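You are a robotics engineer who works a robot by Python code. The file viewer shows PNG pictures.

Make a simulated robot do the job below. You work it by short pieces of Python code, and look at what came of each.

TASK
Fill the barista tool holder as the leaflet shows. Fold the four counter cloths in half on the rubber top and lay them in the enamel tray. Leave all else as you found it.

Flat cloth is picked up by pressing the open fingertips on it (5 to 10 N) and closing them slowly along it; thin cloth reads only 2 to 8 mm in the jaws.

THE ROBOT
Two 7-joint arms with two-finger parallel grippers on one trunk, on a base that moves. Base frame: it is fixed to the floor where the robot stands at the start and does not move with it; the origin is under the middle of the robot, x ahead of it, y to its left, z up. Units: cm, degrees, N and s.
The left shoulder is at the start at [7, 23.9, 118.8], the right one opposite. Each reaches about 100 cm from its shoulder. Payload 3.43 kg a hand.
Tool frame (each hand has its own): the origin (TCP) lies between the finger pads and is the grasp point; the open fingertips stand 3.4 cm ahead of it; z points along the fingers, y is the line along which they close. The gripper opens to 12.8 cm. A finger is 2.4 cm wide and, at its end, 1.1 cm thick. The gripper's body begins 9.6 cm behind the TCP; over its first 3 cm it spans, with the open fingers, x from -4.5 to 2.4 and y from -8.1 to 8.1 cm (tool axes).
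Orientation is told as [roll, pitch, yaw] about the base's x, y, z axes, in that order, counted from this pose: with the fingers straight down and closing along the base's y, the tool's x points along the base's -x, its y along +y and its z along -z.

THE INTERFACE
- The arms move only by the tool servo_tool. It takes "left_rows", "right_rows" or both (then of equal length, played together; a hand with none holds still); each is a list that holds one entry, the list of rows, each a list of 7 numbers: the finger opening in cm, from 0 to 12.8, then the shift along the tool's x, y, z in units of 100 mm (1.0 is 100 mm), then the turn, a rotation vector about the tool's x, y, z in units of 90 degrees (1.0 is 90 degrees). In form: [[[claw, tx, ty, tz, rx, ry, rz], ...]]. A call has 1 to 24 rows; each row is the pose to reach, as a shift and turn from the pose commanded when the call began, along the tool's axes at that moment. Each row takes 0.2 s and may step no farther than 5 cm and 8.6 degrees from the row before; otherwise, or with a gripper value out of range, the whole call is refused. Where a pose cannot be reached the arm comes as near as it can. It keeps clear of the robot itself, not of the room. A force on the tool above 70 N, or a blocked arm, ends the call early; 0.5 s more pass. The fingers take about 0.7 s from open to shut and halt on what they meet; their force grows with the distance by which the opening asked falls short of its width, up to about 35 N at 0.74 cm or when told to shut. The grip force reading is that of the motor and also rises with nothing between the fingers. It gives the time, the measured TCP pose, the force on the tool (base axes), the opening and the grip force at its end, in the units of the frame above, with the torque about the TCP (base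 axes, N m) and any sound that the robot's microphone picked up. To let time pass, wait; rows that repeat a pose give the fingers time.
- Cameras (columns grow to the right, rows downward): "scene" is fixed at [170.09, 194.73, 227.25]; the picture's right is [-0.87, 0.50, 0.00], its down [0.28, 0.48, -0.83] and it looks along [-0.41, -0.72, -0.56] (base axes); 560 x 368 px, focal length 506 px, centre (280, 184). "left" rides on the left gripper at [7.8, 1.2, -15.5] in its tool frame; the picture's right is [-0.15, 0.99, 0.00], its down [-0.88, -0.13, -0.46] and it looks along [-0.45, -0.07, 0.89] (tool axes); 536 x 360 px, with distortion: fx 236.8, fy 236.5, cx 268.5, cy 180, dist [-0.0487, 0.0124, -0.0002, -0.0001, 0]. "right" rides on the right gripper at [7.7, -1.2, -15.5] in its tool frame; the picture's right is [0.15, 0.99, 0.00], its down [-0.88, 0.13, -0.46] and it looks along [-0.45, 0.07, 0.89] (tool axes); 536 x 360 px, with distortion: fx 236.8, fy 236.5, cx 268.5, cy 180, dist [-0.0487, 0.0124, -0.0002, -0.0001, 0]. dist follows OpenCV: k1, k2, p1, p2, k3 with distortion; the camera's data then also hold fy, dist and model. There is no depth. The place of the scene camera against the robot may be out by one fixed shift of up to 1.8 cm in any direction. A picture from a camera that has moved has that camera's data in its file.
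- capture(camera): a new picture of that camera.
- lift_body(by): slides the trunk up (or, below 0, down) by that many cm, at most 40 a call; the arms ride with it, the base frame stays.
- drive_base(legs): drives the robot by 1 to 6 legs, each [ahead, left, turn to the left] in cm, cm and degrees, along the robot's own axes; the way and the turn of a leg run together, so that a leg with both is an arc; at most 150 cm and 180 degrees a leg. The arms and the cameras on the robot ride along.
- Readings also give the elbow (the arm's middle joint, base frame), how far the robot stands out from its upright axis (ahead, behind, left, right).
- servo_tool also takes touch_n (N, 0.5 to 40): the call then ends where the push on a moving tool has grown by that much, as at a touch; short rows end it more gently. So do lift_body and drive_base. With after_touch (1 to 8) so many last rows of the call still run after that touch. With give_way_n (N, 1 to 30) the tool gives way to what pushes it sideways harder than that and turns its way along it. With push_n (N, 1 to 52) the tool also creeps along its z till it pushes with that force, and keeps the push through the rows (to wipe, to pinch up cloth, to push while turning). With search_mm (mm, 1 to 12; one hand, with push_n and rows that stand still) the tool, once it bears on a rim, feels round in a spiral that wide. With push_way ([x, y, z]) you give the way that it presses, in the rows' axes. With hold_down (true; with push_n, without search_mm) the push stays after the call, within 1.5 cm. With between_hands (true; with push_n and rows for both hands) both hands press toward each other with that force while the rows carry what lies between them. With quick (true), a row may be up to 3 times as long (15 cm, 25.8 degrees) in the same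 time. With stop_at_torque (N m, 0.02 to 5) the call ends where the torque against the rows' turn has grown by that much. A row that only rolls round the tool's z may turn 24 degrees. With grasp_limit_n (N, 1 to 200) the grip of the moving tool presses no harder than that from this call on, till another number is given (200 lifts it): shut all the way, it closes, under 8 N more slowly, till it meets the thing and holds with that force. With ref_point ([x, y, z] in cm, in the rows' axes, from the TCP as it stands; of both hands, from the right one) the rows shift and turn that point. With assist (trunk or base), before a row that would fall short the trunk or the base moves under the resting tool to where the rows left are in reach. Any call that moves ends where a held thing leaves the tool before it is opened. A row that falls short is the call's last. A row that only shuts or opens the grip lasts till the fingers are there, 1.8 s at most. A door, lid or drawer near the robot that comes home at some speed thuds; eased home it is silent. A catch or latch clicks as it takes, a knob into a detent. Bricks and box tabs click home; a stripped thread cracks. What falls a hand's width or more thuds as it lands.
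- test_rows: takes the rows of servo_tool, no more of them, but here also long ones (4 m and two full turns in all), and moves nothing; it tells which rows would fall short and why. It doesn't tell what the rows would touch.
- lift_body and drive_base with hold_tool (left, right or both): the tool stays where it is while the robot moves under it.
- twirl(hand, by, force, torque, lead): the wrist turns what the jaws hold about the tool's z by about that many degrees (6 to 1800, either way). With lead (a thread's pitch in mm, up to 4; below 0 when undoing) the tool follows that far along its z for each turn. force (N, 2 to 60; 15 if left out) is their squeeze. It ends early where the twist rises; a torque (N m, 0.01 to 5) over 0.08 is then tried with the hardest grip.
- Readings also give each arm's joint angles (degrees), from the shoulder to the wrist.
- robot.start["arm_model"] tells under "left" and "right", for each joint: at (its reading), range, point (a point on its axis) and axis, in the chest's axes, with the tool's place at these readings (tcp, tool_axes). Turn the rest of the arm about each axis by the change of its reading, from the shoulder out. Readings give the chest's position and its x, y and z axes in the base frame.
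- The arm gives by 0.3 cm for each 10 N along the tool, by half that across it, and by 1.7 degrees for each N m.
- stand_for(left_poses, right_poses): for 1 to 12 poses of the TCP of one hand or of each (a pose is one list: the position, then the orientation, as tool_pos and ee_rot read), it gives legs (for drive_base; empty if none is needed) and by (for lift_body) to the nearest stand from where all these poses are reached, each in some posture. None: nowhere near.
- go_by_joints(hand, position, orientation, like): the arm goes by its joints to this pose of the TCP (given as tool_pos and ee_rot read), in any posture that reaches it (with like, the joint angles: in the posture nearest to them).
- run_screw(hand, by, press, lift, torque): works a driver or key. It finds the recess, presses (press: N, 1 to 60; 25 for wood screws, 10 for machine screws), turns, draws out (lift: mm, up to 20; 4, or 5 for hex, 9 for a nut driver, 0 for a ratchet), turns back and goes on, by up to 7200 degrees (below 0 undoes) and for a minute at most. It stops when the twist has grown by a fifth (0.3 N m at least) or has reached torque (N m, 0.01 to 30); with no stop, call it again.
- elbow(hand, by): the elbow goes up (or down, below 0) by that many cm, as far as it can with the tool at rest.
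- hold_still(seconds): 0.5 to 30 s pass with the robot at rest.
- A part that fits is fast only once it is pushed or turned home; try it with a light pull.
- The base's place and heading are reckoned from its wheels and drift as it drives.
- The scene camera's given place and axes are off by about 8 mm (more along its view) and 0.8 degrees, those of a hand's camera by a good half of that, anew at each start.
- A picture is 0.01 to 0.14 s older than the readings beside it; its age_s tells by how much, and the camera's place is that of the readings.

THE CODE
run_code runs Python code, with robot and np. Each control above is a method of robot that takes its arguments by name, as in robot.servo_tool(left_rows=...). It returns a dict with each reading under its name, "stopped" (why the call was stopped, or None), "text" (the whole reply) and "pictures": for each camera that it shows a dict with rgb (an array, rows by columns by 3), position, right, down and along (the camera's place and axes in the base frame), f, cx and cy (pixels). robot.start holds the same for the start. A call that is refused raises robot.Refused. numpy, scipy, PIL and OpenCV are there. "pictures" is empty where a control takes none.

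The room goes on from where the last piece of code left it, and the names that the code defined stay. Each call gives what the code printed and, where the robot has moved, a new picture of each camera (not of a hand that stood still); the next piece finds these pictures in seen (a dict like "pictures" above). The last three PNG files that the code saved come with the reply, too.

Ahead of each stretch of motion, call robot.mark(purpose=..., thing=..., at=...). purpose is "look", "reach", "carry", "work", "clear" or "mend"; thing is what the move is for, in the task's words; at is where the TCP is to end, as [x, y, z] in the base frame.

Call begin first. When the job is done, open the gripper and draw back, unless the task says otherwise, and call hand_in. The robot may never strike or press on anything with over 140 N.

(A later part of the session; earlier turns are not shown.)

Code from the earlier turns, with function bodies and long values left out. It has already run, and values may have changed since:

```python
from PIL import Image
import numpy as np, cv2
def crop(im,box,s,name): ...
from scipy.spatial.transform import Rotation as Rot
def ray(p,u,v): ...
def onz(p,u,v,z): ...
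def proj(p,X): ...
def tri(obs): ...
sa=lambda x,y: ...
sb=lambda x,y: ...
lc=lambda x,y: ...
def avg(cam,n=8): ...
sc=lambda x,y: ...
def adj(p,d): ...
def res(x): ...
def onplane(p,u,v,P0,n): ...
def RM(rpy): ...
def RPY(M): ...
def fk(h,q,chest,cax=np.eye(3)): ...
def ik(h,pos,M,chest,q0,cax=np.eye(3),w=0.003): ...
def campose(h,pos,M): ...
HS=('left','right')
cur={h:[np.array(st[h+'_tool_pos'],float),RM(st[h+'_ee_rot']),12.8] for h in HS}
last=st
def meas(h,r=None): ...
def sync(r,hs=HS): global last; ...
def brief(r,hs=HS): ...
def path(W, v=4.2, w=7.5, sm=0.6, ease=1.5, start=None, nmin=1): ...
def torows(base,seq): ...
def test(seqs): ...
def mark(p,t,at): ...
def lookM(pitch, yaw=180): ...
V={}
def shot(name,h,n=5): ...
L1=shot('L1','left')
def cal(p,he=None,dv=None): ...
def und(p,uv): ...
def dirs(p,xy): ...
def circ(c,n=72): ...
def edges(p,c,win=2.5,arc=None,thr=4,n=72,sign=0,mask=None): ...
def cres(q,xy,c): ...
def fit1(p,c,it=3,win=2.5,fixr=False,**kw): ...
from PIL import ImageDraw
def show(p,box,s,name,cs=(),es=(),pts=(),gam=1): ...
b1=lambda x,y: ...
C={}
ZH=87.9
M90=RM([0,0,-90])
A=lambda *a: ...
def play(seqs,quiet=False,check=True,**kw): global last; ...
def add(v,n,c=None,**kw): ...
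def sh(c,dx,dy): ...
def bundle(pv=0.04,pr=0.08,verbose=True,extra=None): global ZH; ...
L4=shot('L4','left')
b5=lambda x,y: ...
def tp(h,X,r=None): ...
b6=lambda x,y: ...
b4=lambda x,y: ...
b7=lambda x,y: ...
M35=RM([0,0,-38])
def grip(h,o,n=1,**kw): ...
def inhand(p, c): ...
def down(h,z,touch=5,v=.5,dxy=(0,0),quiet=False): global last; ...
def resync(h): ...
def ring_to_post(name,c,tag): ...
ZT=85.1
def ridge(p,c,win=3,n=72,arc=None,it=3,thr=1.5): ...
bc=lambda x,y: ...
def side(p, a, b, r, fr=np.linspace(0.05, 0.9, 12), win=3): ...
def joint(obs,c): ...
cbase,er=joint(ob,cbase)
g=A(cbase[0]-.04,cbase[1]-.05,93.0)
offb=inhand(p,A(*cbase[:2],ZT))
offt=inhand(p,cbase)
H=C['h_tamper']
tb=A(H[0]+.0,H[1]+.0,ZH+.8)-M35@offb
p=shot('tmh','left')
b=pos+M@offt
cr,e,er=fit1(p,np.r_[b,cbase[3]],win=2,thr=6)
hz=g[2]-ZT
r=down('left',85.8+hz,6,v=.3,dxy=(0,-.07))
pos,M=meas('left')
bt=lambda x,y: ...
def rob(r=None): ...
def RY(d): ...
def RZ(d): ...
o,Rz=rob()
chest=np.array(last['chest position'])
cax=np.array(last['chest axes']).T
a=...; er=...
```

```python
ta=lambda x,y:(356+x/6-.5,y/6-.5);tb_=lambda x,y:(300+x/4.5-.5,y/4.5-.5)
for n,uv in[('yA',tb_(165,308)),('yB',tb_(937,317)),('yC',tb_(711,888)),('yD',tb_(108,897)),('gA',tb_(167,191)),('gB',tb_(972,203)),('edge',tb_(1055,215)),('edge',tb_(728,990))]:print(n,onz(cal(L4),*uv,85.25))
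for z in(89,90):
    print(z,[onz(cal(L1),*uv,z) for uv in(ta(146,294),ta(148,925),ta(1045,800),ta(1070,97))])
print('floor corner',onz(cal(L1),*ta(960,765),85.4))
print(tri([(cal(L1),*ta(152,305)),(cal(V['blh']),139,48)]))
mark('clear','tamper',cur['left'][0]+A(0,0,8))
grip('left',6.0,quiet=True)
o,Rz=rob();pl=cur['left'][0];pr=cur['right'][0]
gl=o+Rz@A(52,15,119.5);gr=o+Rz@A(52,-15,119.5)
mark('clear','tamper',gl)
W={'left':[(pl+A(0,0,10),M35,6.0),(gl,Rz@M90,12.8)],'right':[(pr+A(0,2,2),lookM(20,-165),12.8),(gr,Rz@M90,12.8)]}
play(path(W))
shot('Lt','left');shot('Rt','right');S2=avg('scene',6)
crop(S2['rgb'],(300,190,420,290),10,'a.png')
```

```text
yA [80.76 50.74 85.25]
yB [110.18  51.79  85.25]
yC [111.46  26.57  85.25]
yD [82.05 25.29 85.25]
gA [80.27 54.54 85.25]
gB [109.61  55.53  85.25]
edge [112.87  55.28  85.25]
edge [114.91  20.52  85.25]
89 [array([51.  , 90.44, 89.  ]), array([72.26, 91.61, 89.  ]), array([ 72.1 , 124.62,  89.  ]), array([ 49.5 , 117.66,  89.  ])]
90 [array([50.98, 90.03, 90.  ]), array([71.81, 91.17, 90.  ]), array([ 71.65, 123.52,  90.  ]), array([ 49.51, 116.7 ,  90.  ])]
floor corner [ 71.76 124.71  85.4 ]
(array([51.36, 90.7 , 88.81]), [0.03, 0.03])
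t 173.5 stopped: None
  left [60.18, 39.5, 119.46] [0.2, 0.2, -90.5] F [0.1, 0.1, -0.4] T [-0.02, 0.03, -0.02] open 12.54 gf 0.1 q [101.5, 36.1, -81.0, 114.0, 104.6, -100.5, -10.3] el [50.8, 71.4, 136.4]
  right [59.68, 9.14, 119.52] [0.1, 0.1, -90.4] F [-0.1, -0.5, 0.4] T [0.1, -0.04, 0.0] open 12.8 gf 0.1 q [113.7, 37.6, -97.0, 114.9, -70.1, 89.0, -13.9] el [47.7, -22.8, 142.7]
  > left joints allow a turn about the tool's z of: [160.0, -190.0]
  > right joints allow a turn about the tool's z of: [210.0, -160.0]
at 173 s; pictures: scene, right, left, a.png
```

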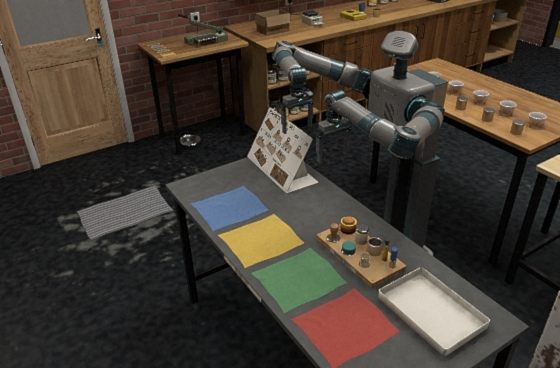

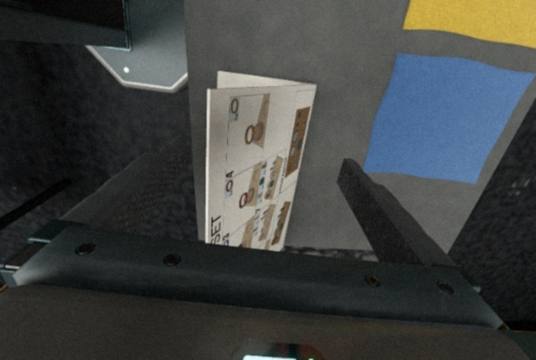

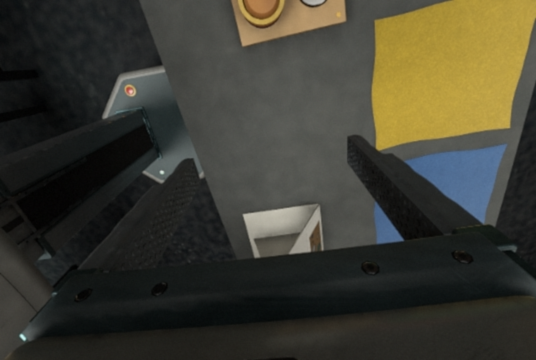

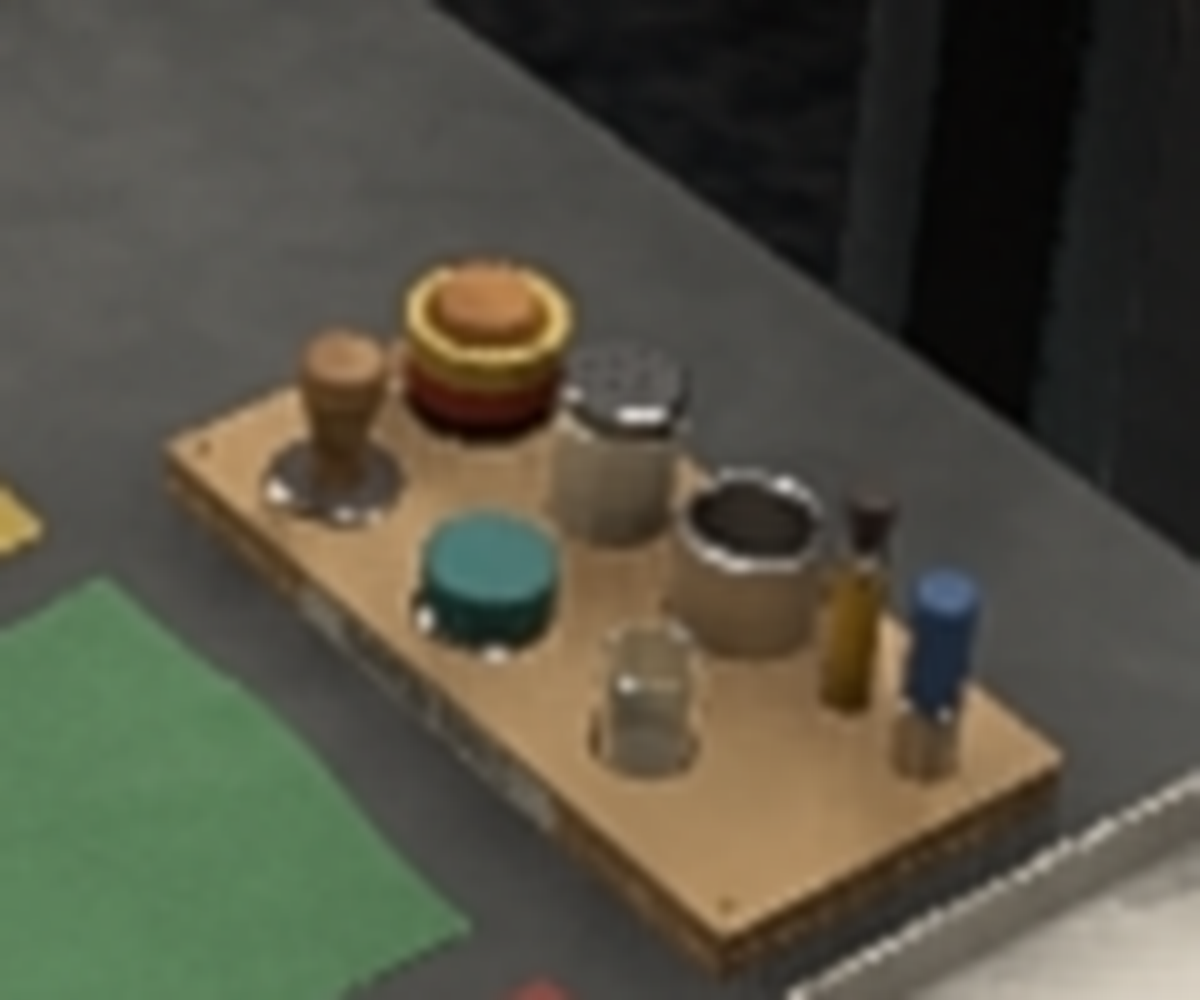

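```python
mark('reach','blue counter cloth',[86,10,89])
r=robot.drive_base(legs=[[0,-55,0],[0,-66,92]]);sync(r);print(r['text'])
```

```text
t: 180.7
left_tool_pos: [32.76, -18.33, 119.47]
left_ee_rot: [-0.1, -0.1, 0.8]
left_force: [0.4, -0.1, 0.0]
left_ft_torque: [0.03, 0.07, -0.01]
left_opening: 12.54
left_gripper_force: 0.0
left_joint angles: [101.3, 36.2, -80.9, 113.8, 104.9, -100.5, -10.5]
left_elbow: [1.1, -28.4, 136.3]
right_tool_pos: [63.13, -18.17, 119.52]
right_ee_rot: [0.1, 0.1, 0.7]
right_force: [0.7, -0.8, 0.2]
right_ft_torque: [0.16, 0.14, 0.0]
right_opening: 12.8
right_gripper_force: 0.0
right_joint angles: [113.7, 37.7, -97.0, 114.9, -70.1, 89.0, -13.9]
right_elbow: [95.4, -29.4, 142.7]
trunk travel left (down, up): [-76.6, 17.4]
robot x, y, heading: [48.32, -70.35, 90.9]
stands out: [60.0, 30.0, 54.0, 55.0]
chest position: [48.41, -69.73, 128.6]
chest axes: [[-0.0171, 0.9998, -0.0042], [-0.9999, -0.0171, -0.0005], [-0.0006, 0.0042, 1.0]]
cut short: leg 2
at 181 s; pictures: scene, right, left
```

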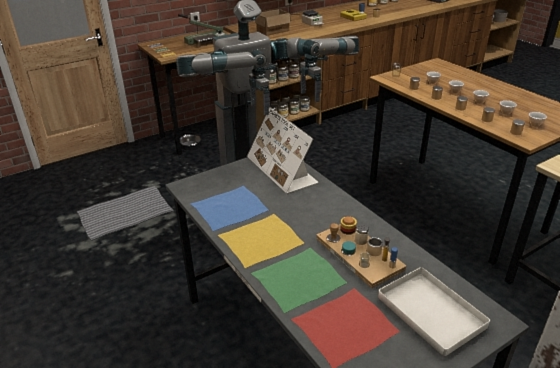

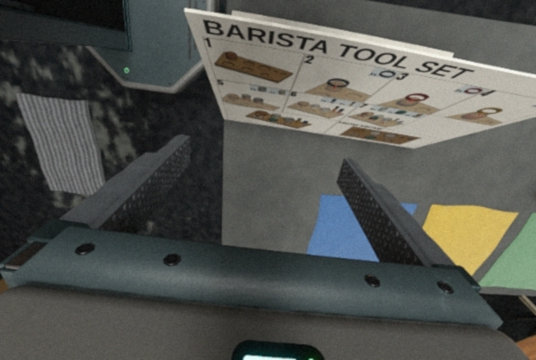

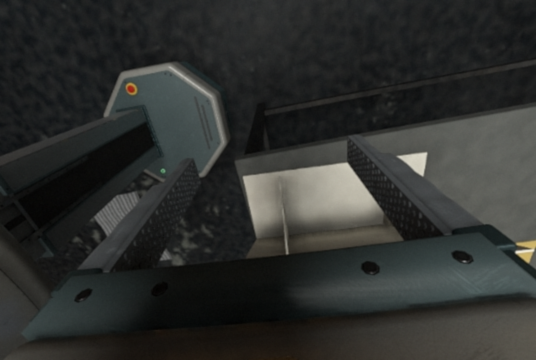

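```python
print(r['stopped'])
pR=shot('Rd','right');pL=shot('Ld','left')
print('blue corner now',onz(cal(pR),320.5,195,85.25),'before',onz(cal(V['Rt']),*[0,0],85.25)[:0])
def corners(p,col,z=85.25):
    im=p['rgb'].astype(float);r_,g_,b_=im[...,0],im[...,1],im[...,2];s=im.sum(2)+1
    m={'blue':(b_-r_)/s>.10,'yellow':((r_-b_)/s>.2)&((g_-b_)/s>.17),'green':((g_-r_)/s>.06)&((g_-b_)/s>.06),'red':((r_-g_)/s>.17)&((r_-b_)/s>.17)}[col]&(s>90)
    return m
print('yellow corners now',onz(cal(pR),430,204.5,85.25),onz(cal(pR),517.5,212,85.25),'were (82.05,25.3) (80.76,50.74)')
print('leg',onz(cal(pL),262,104,0),'base front',onz(cal(pL),226,110,18))
crop(pL['rgb'],(90,40,400,240),4.5,'a.png')
```

```text
None
blue corner now [82.68 -1.83 85.25] before []
yellow corners now [80.97 26.76 85.25] [79.46 51.82 85.25] were (82.05,25.3) (80.76,50.74)
leg [ 47.47 -24.41   0.  ] base front [ 44.91 -41.13  18.  ]
at 181 s; pictures: a.png
```

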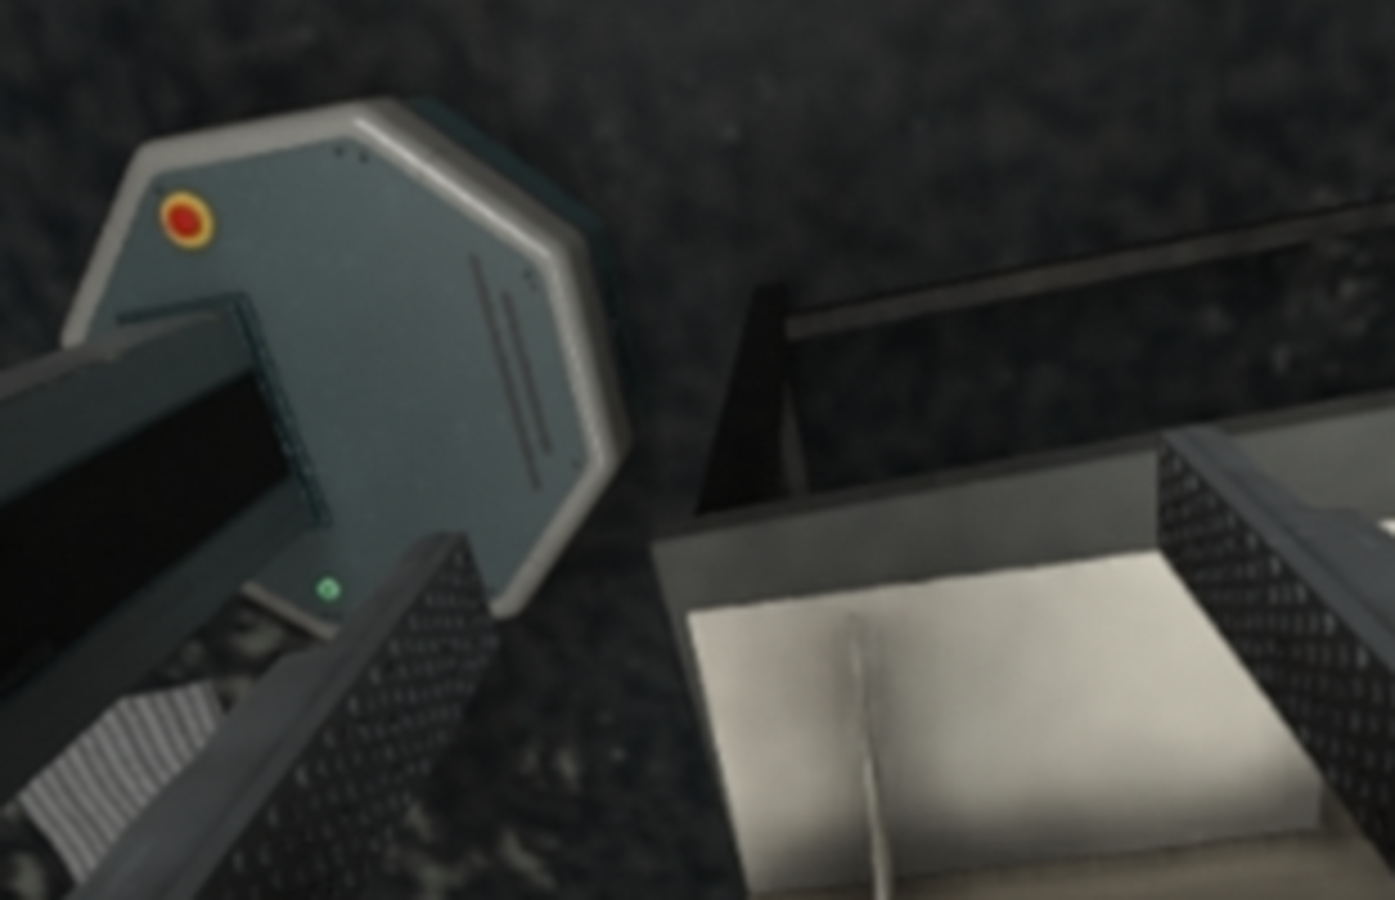

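```python
mark('reach','blue counter cloth',[105,11,119])
r=robot.drive_base(legs=[[0,-68.7,0],[0,-70,92.6],[0,-38.4,0]]);sync(r);print(r['text'],r['stopped'])
pR=shot('Rb','right');pL=shot('Lb','left')
crop(pL['rgb'],(0,0,536,280),2.9,'a.png');crop(pR['rgb'],(0,0,536,280),2.9,'b.png')
```

```text
t: 190.6
left_tool_pos: [101.75, -4.14, 119.43]
left_ee_rot: [-0.1, -0.2, 95.5]
left_force: [-0.1, 0.0, 0.1]
left_ft_torque: [-0.02, 0.01, 0.0]
left_opening: 12.54
left_gripper_force: 0.0
left_joint angles: [101.3, 36.2, -80.9, 113.8, 104.9, -100.5, -10.5]
left_elbow: [114.4, -34.7, 136.3]
right_tool_pos: [99.14, 26.12, 119.54]
right_ee_rot: [0.1, 0.1, 95.4]
right_force: [-0.1, 0.2, 0.9]
right_ft_torque: [-0.04, 0.0, 0.0]
right_opening: 12.8
right_gripper_force: 0.0
right_joint angles: [113.7, 37.7, -97.0, 114.9, -70.1, 88.9, -13.9]
right_elbow: [107.8, 59.3, 142.7]
trunk travel left (down, up): [-76.6, 17.4]
robot x, y, heading: [152.16, 15.75, -174.2]
stands out: [60.0, 30.0, 54.0, 54.0]
chest position: [151.72, 15.63, 128.6]
chest axes: [[-0.9952, -0.0979, -0.0042], [0.0979, -0.9952, -0.0018], [-0.004, -0.0022, 1.0]]
cut short: leg 2 None
at 191 s; pictures: scene, right, left, a.png, b.png
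```

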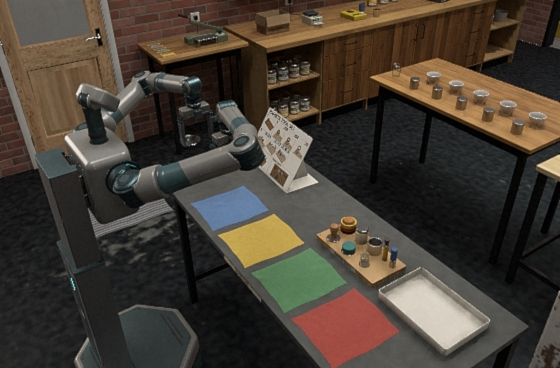

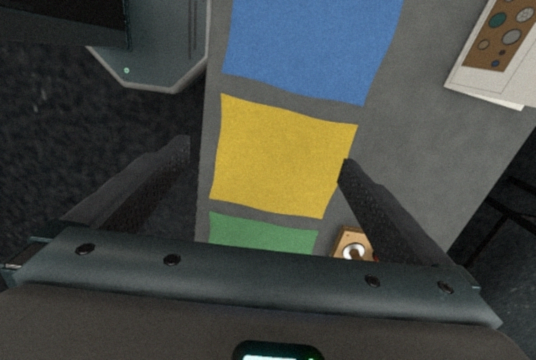

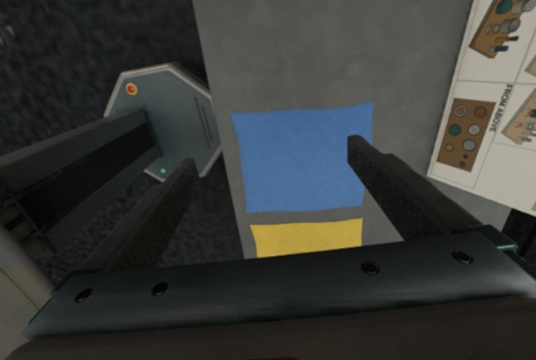

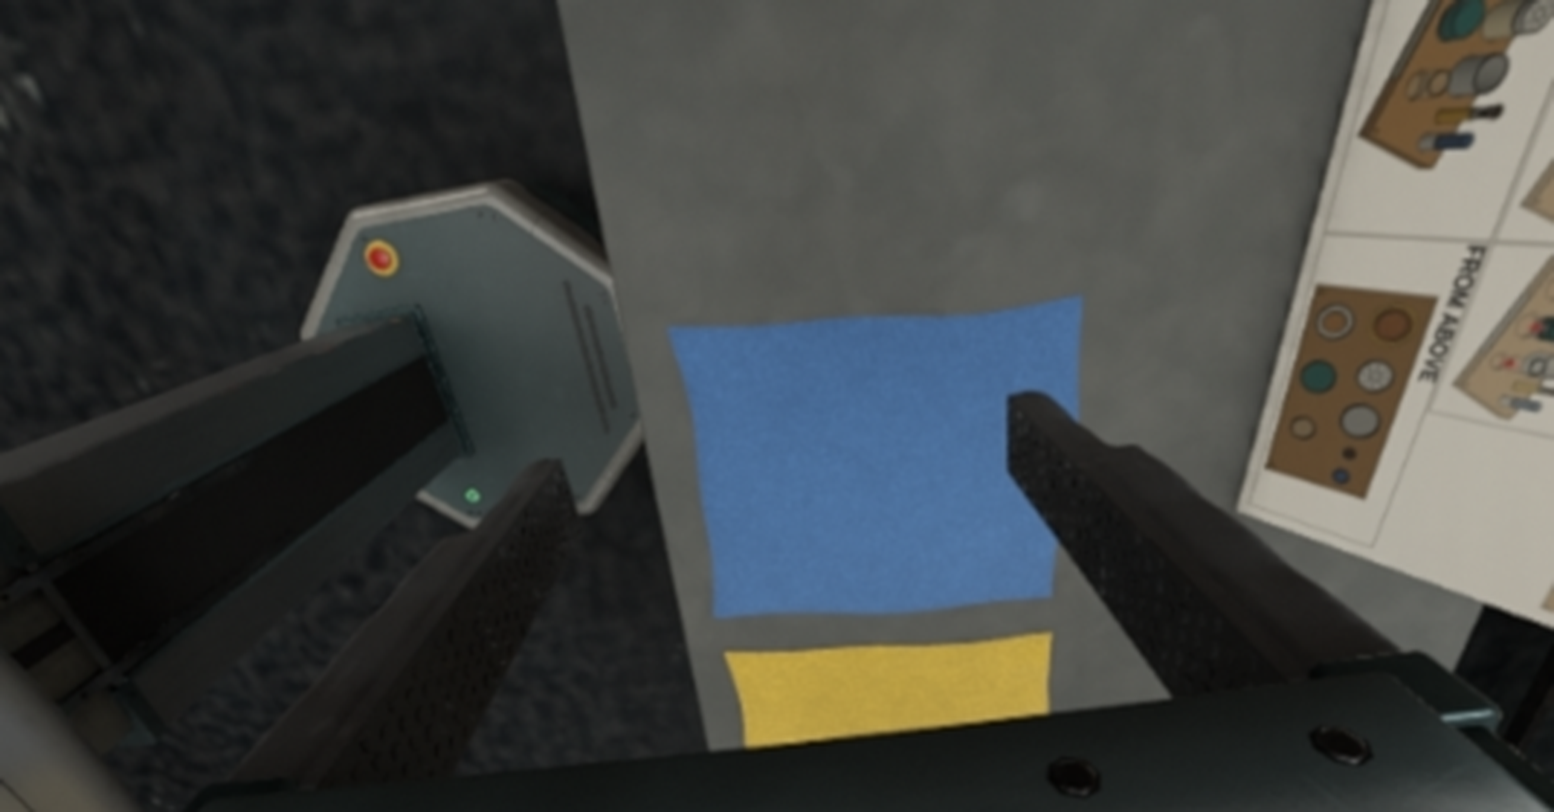

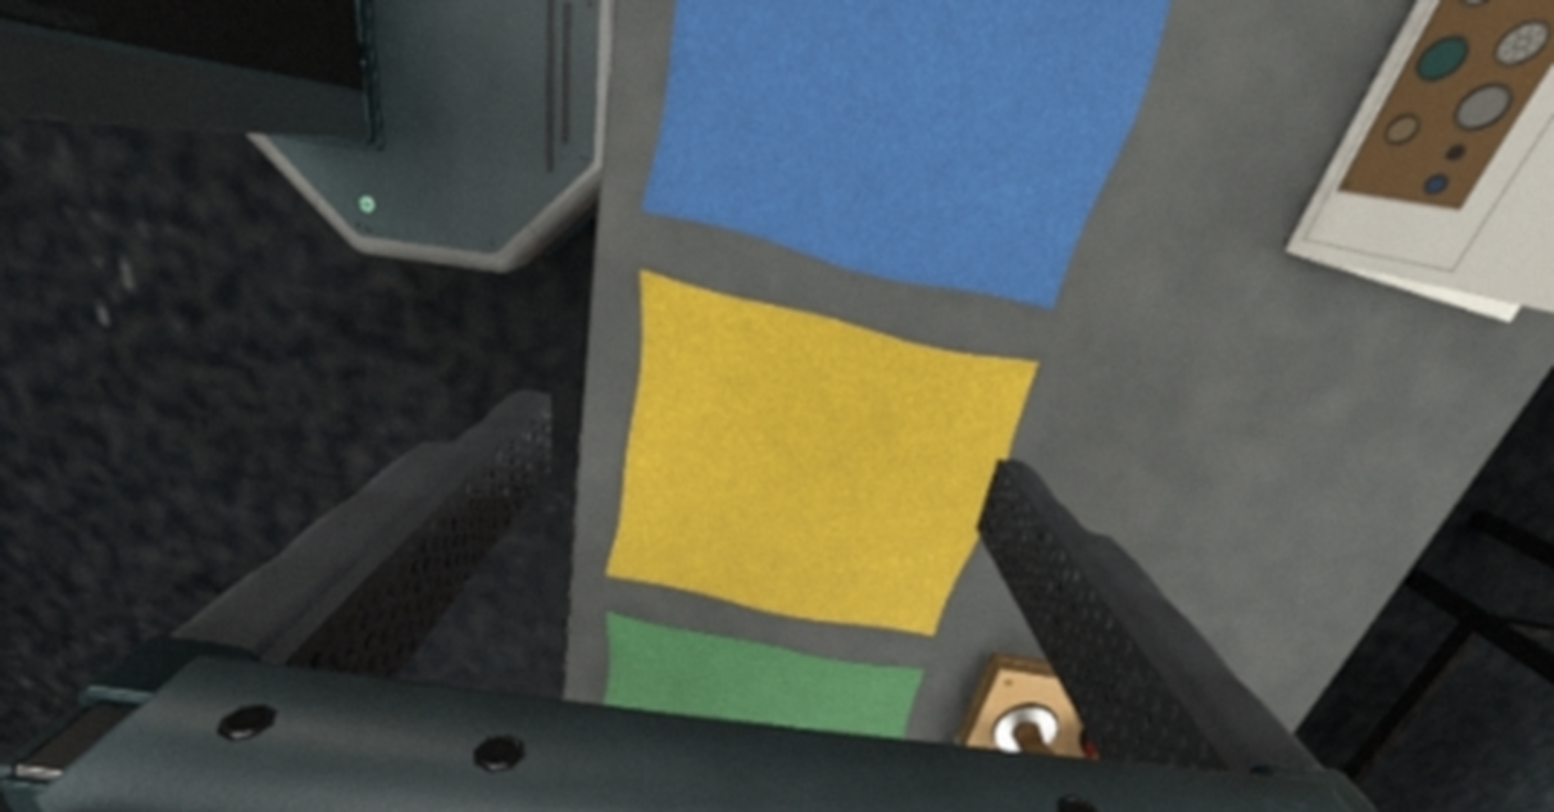

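```python
f29=lambda x,y:(x/2.9-.5,y/2.9-.5)
ZC=85.25
o,Rz=rob()
def tor(X):return Rz.T@(np.array(X)-o)
for n,a,b in[('blue nearL',(668,326),None),('blue farL',(1083,295),None),('blue nearR',(714,618),(643,211)),('blue farR',(1053,597),(1056,309)),('yel nearL',(724,651),(639,269)),('yel farL',(1054,632),(1040,362)),('yel nearR',None,(606,575)),('yel farR',None,(935,635)),('edge',(560,10),(612,10)),('edge',(706,740),(565,690))]:
    print(n,[(onz(cal(p),*f29(*uv),ZC),tor(onz(cal(p),*f29(*uv),ZC))[:2]) for p,uv in((pL,a),(pR,b)) if uv])
def outline(p,col,z=ZC):
    m=corners(p,col).astype(np.uint8);m=cv2.morphologyEx(m,cv2.MORPH_OPEN,np.ones((3,3),np.uint8))
    cs,_=cv2.findContours(m,cv2.RETR_EXTERNAL,cv2.CHAIN_APPROX_NONE);c=max(cs,key=cv2.contourArea)[:,0]
    return np.array([onz(cal(p),u,v,z) for u,v in c])
def ortho(p,org,Rm,ar,lr,z=ZC,s=20):
    # top view: up = ahead (Rm x), left = Rm y
    a=np.arange(ar[1],ar[0],-1/s);l=np.arange(lr[1],lr[0],-1/s);AA,LL=np.meshgrid(a,l,indexing='ij')
    X=np.stack([AA,LL,0*AA],-1).reshape(-1,3)@Rm.T+A(org[0],org[1],z);q=cal(p) if 'h' in p else p
    uv=proj(q,X).astype(np.float32);bad=((X-q['position'])@q['along'])<.35*np.linalg.norm(X-q['position'],axis=1);uv[bad]=-9
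    uv=uv.reshape(*AA.shape,2);im=cv2.remap(p['rgb'],uv[...,0],uv[...,1],cv2.INTER_CUBIC);i=Image.fromarray(im);d=ImageDraw.Draw(i,'RGBA')
    for x in range(int(np.ceil(ar[0]/5))*5,int(ar[1])+1,5):y=(ar[1]-x)*s;d.line([0,y,i.width,y],fill=(255,255,255,70));d.text((2,y),str(x))
    for x in range(int(np.ceil(lr[0]/5))*5,int(lr[1])+1,5):y=(lr[1]-x)*s;d.line([y,0,y,i.height],fill=(255,255,255,70));d.text((y+2,2),str(x))
    return i
def pair(ims,name):
    i=Image.new('RGB',(sum(a.width for a in ims),max(a.height for a in ims)));x=0
    for a in ims:i.paste(a,(x,0));x+=a.width
    i.save(name)
pair([ortho(p,o,Rz,(35,82),(-20,22),s=18) for p in(pL,pR)],'a.png')
```

```text
blue nearL [(array([110.09,  -2.13,  85.25]), array([43.66, 13.53]))]
blue farL [(array([81.  , -2.86, 85.25]), array([72.68, 11.33]))]
blue nearR [(array([109.27,  23.07,  85.25]), array([ 41.93, -11.62])), (array([109.13,  22.88,  85.25]), array([ 42.08, -11.44]))]
blue farR [(array([79.84, 22.4 , 85.25]), array([ 71.28, -13.92])), (array([79.77, 22.09, 85.25]), array([ 71.37, -13.62]))]
yel nearL [(array([108.72,  26.73,  85.25]), array([ 42.1 , -15.31])), (array([108.81,  26.61,  85.25]), array([ 42.03, -15.18]))]
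yel farL [(array([79.24, 26.17, 85.25]), array([ 71.49, -17.73])), (array([79.37, 25.9 , 85.25]), array([ 71.4 , -17.46]))]
yel nearR [(array([107.79,  51.71,  85.25]), array([ 40.51, -40.26]))]
yel farR [(array([78.53, 50.93, 85.25]), array([ 69.7 , -42.44]))]
edge [(array([114.25, -21.04,  85.25]), array([41.43, 32.77])), (array([112.76,  12.23,  85.25]), array([39.56, -0.48]))]
edge [(array([111.49,  37.55,  85.25]), array([ 38.26, -25.8 ])), (array([109.96,  65.26,  85.25]), array([ 36.98, -53.52]))]
at 191 s; pictures: a.png
```

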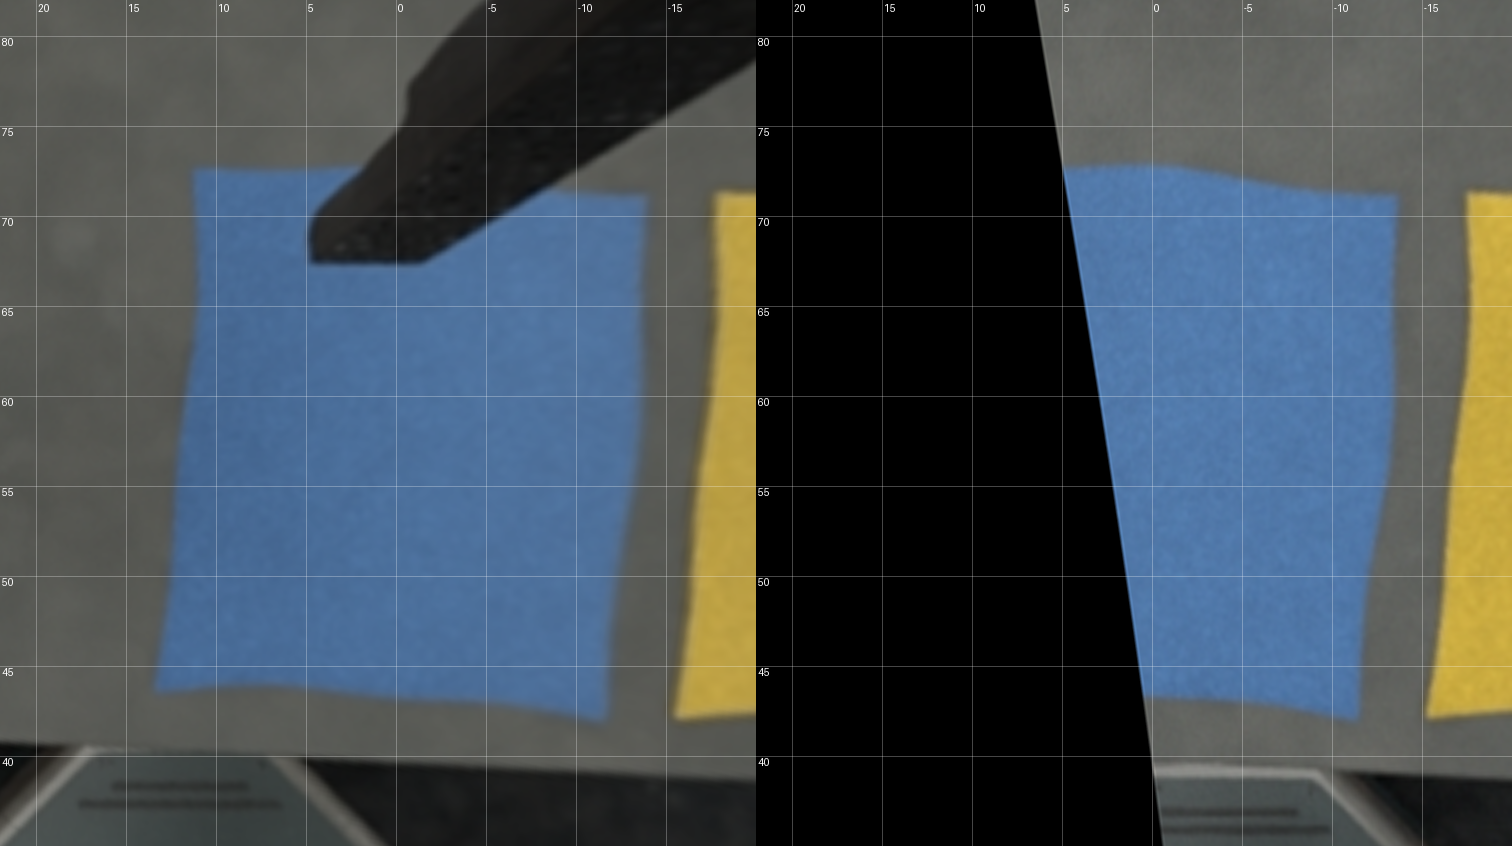

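```python
for h in HS:cur[h][2]=last[h+'_opening']
class Fr: pass
def cframe(nl,fl,nr,fr):
    nl,fl,nr,fr=[np.array(a,float)[:2] for a in(nl,fl,nr,fr)];F=Fr()
    u=(fl+fr-nl-nr)/2;v=(nl+fl-nr-fr)/2;F.L=np.linalg.norm(u);F.W=np.linalg.norm(v)
    d=u/F.L+A(v[1],-v[0])/F.W;F.yaw=np.degrees(np.arctan2(d[1],d[0]));F.R=RZ(F.yaw);F.o=np.r_[(nl+nr)/2,0];return F
def FP(F,u,v,z):return F.o+F.R@A(u,v,0)+A(0,0,z)
def FM(F,tilt=0):return F.R@RY(-tilt)@M90
def tipw(F,u,v,z,tilt,op):
    M=FM(F,tilt);return (FP(F,u,v,z)-3.4*M[:,2],M,op)
SG={'left':1,'right':-1}
F=cframe([110.09,-2.13],[81,-2.86],[109.2,23.0],[79.8,22.3]);print(F.L,F.W,F.yaw,F.o)
VP=9.7;W0=4.6
def foldway(F,up,u0,Lm,end):
    # up: pinch place; end: last fingertip place
    mid=(up+end)/2;hh=(up-end)/2*.95
    return {h:[tipw(F,up-1.2,SG[h]*VP,ZC+2.6,0,0),tipw(F,mid,SG[h]*VP,ZC+hh+1,12,0),tipw(F,end+1.2,SG[h]*VP,ZC+3.4,28,0),tipw(F,end,SG[h]*VP,ZC+1.3,30,0)] for h in HS}
up=F.L-.7-W0/2
W={h:[tipw(F,up-1,SG[h]*VP,ZC+6,0,W0),tipw(F,up,SG[h]*VP,ZC+1.0,0,W0)] for h in HS}
fw=foldway(F,up,0,0,7.5)
test(path({h:W[h]+fw[h] for h in HS},sm=0))
mark('reach','blue counter cloth',W['left'][-1][0])
play(path(W))
pL=shot('cl','left',3);pR=shot('cr','right',3)
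pair([ortho(p,F.o,F.R,(-5,36),(-19,19),s=20) for p in(pL,pR)],'a.png')
```

```text
29.25373907725301 25.166705187608493 -178.1098463008161 [109.65  10.44   0.  ]
TEST 17 every row is in reach
t 193.7 stopped: None
  left [83.73, 0.08, 89.64] [-0.2, 0.3, 91.9] F [0.3, 0.1, 0.4] T [-0.02, 0.07, 0.01] open 4.65 gf 0.1 q [78.1, 18.4, -93.0, 72.7, 80.8, -80.4, -38.3] el [108.1, -22.9, 119.8]
  right [83.03, 19.43, 89.69] [0.2, 0.1, 92.1] F [-0.4, 0.1, 1.1] T [-0.04, -0.07, 0.0] open 4.61 gf 0.1 q [85.6, 19.9, -106.7, 77.2, -90.5, 71.0, -28.5] el [100.8, 46.6, 124.4]
  > left joints allow a turn about the tool's z of: [130.0, -210.0]
  > right joints allow a turn about the tool's z of: [200.0, -140.0]
at 194 s; pictures: scene, right, left, a.png
```

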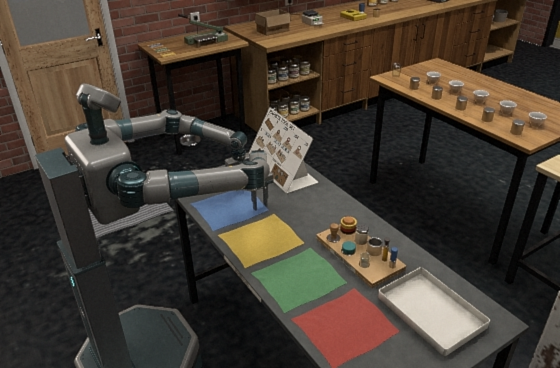

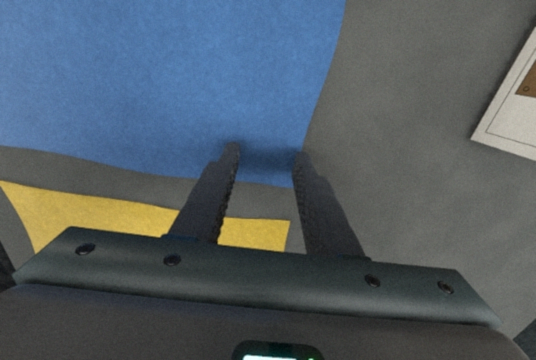

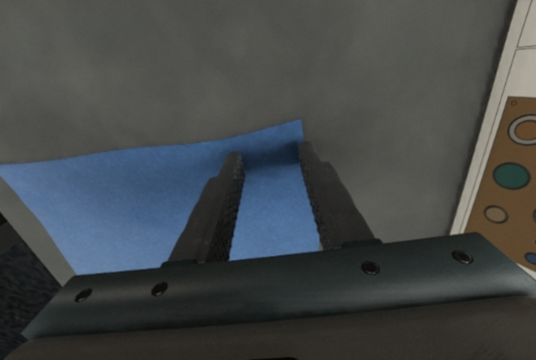

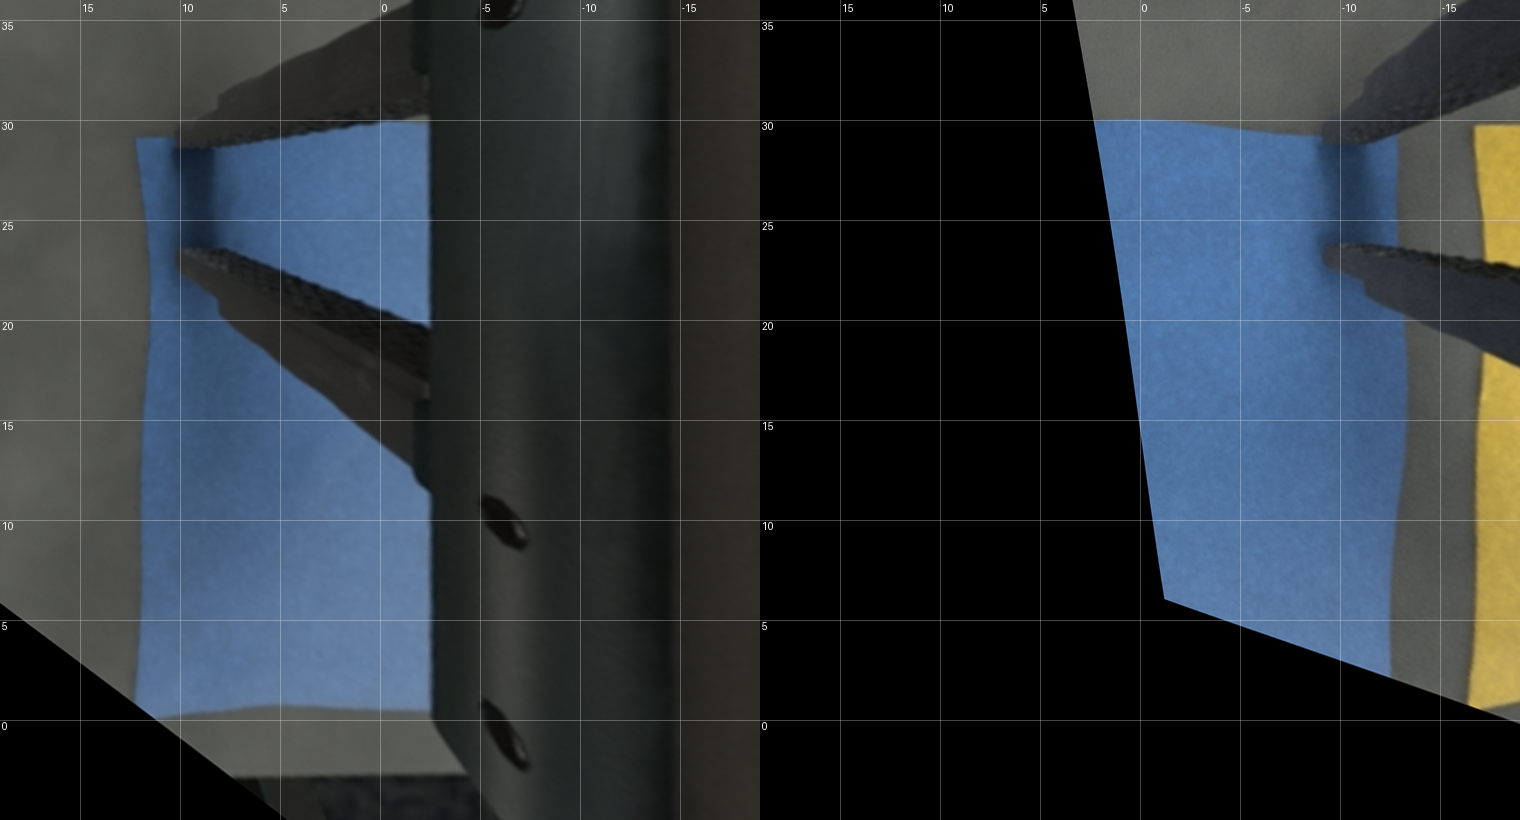

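```python
def pinch(F,u,w0,z=None,force=7,vs=None,step=.45,still=4):
    global last
    z=ZC+.25 if z is None else z
    u=u if isinstance(u,dict) else {h:u for h in HS};vs=vs or {h:SG[h]*VP for h in HS}
    play(path({h:[tipw(F,u[h],vs[h],z,0,w0)] for h in HS},v=1,ease=0),quiet=True,check=False)
    ops=[w0]*still+list(np.arange(w0-step,.3,-step))+[0,0,0]
    rows=[[float(a),0,0,0,0,0,0] for a in ops]
    r=robot.servo_tool(left_rows=[rows],right_rows=[rows],push_n=force,grasp_limit_n=200);last=r
    for h in HS:cur[h][0]=cur[h][0].copy();cur[h][0][2]=r[h+'_tool_pos'][2];cur[h][2]=0
    brief(r);return r
up-=.3
mark('work','blue counter cloth',tipw(F,up,VP,ZC,0,0)[0])
r=pinch(F,up,W0)
def look(tag,ur=(-5,36),s=20):
    global pL,pR
    pL=shot(tag+'l','left',3);pR=shot(tag+'r','right',3)
    pair([ortho(p,F.o,F.R,ur,(-19,19),s=s) for p in(pL,pR)],'a.png')
    pair([Image.fromarray(p['rgb']).crop((170,70,370,250)).resize((800,720),Image.BICUBIC) for p in(pL,pR)],'b.png')
look('p1')
```

```text
t 198.0 stopped: None
  left [83.98, 0.13, 88.57] [0.4, 0.2, 92.1] F [-1.5, 0.4, 7.3] T [-0.03, 0.04, 0.0] open 0.24 gf 35.0 q [77.1, 18.5, -93.1, 73.0, 79.6, -79.4, -37.7] el [108.3, -23.0, 119.1]
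  right [83.23, 19.4, 88.59] [0.1, 0.3, 91.7] F [-1.6, -0.1, 6.2] T [-0.17, 0.14, -0.01] open 0.22 gf 35.3 q [84.5, 19.7, -106.8, 76.5, -91.0, 70.3, -28.3] el [100.9, 46.5, 123.7]
  > left joints allow a turn about the tool's z of: [130.0, -240.0]
  > right joints allow a turn about the tool's z of: [200.0, -140.0]
at 198 s; pictures: scene, right, left, a.png, b.png
```

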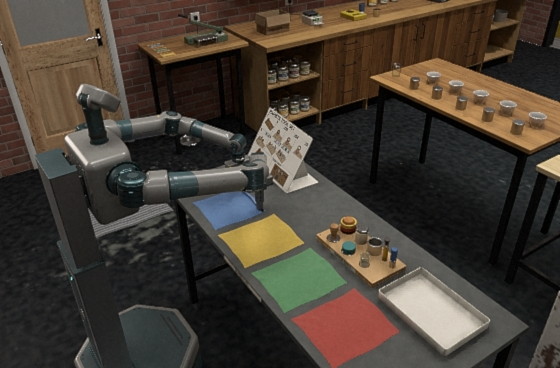

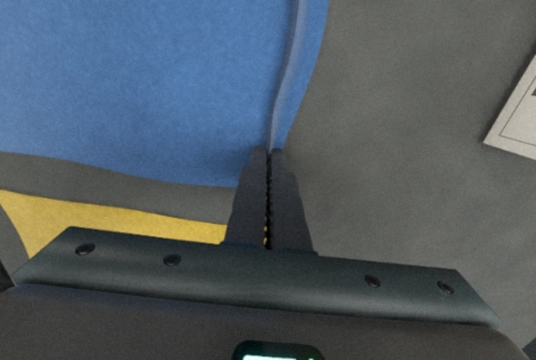

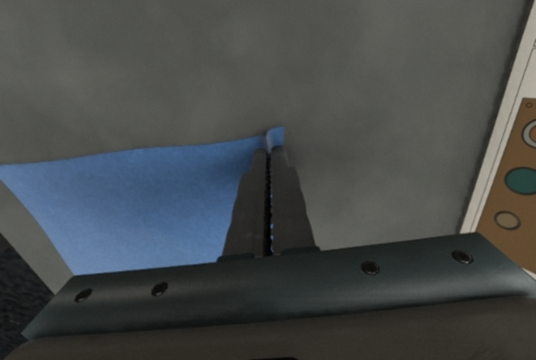

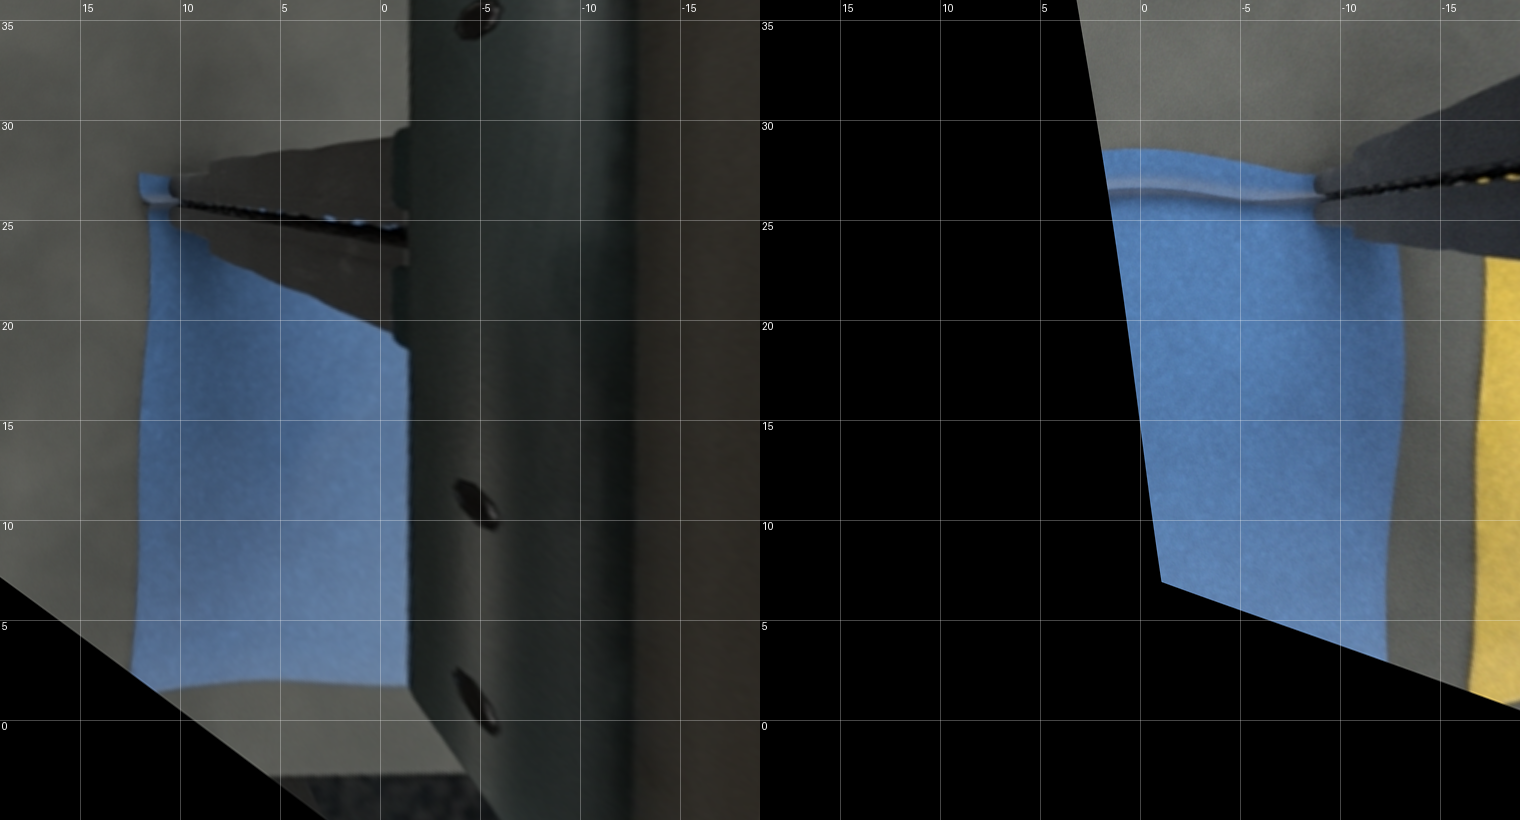

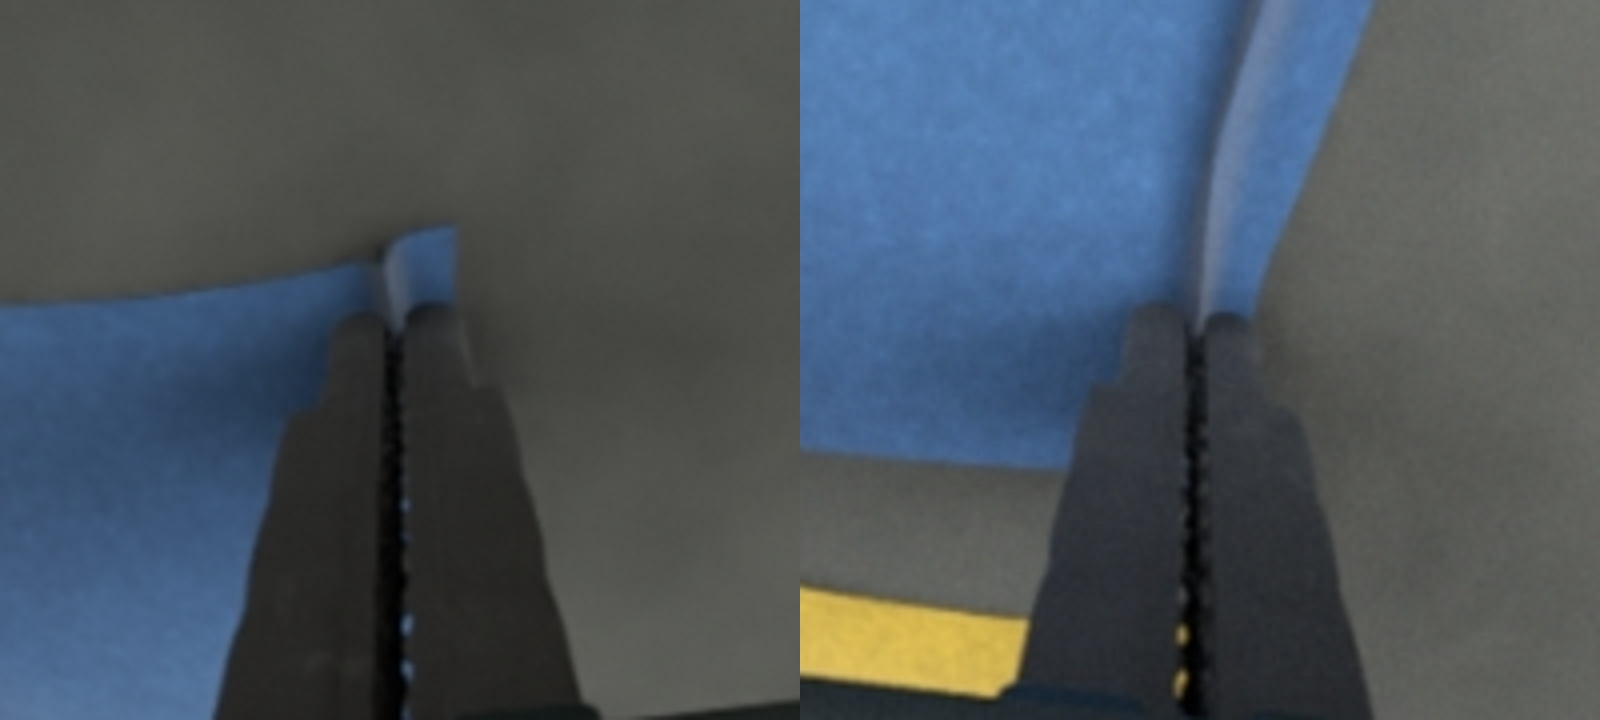

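```python
for h in HS:cur[h][0][2]-=.2
fw=foldway(F,up,0,0,6.2)
mark('work','blue counter cloth',fw['left'][-1][0])
play(path(fw,v=2.0,w=5))
look('f1',(-6,30),s=20)
S3=avg('scene',4);crop(S3['rgb'],(170,160,290,250),10,'c.png')
```

```text
t 201.9 stopped: None
  left [105.51, 0.73, 89.34] [30.1, 0.0, 91.9] F [-0.4, 1.4, -0.5] T [-0.11, -0.03, 0.07] open 0.22 gf 34.5 q [69.4, 32.3, -104.6, 134.5, 29.9, -91.6, 13.1] el [114.6, -32.2, 114.6]
  right [104.77, 20.1, 89.3] [29.7, 0.1, 91.9] F [0.3, -1.5, -0.4] T [0.1, 0.1, -0.04] open 0.22 gf 34.6 q [82.0, 22.1, -119.4, 133.7, -144.0, 89.6, 35.8] el [101.7, 48.5, 121.4]
  > left joints allow a turn about the tool's z of: [220.0, -250.0]
  > right joints allow a turn about the tool's z of: [180.0, -230.0]
at 202 s; pictures: scene, right, left, a.png, b.png, c.png
```

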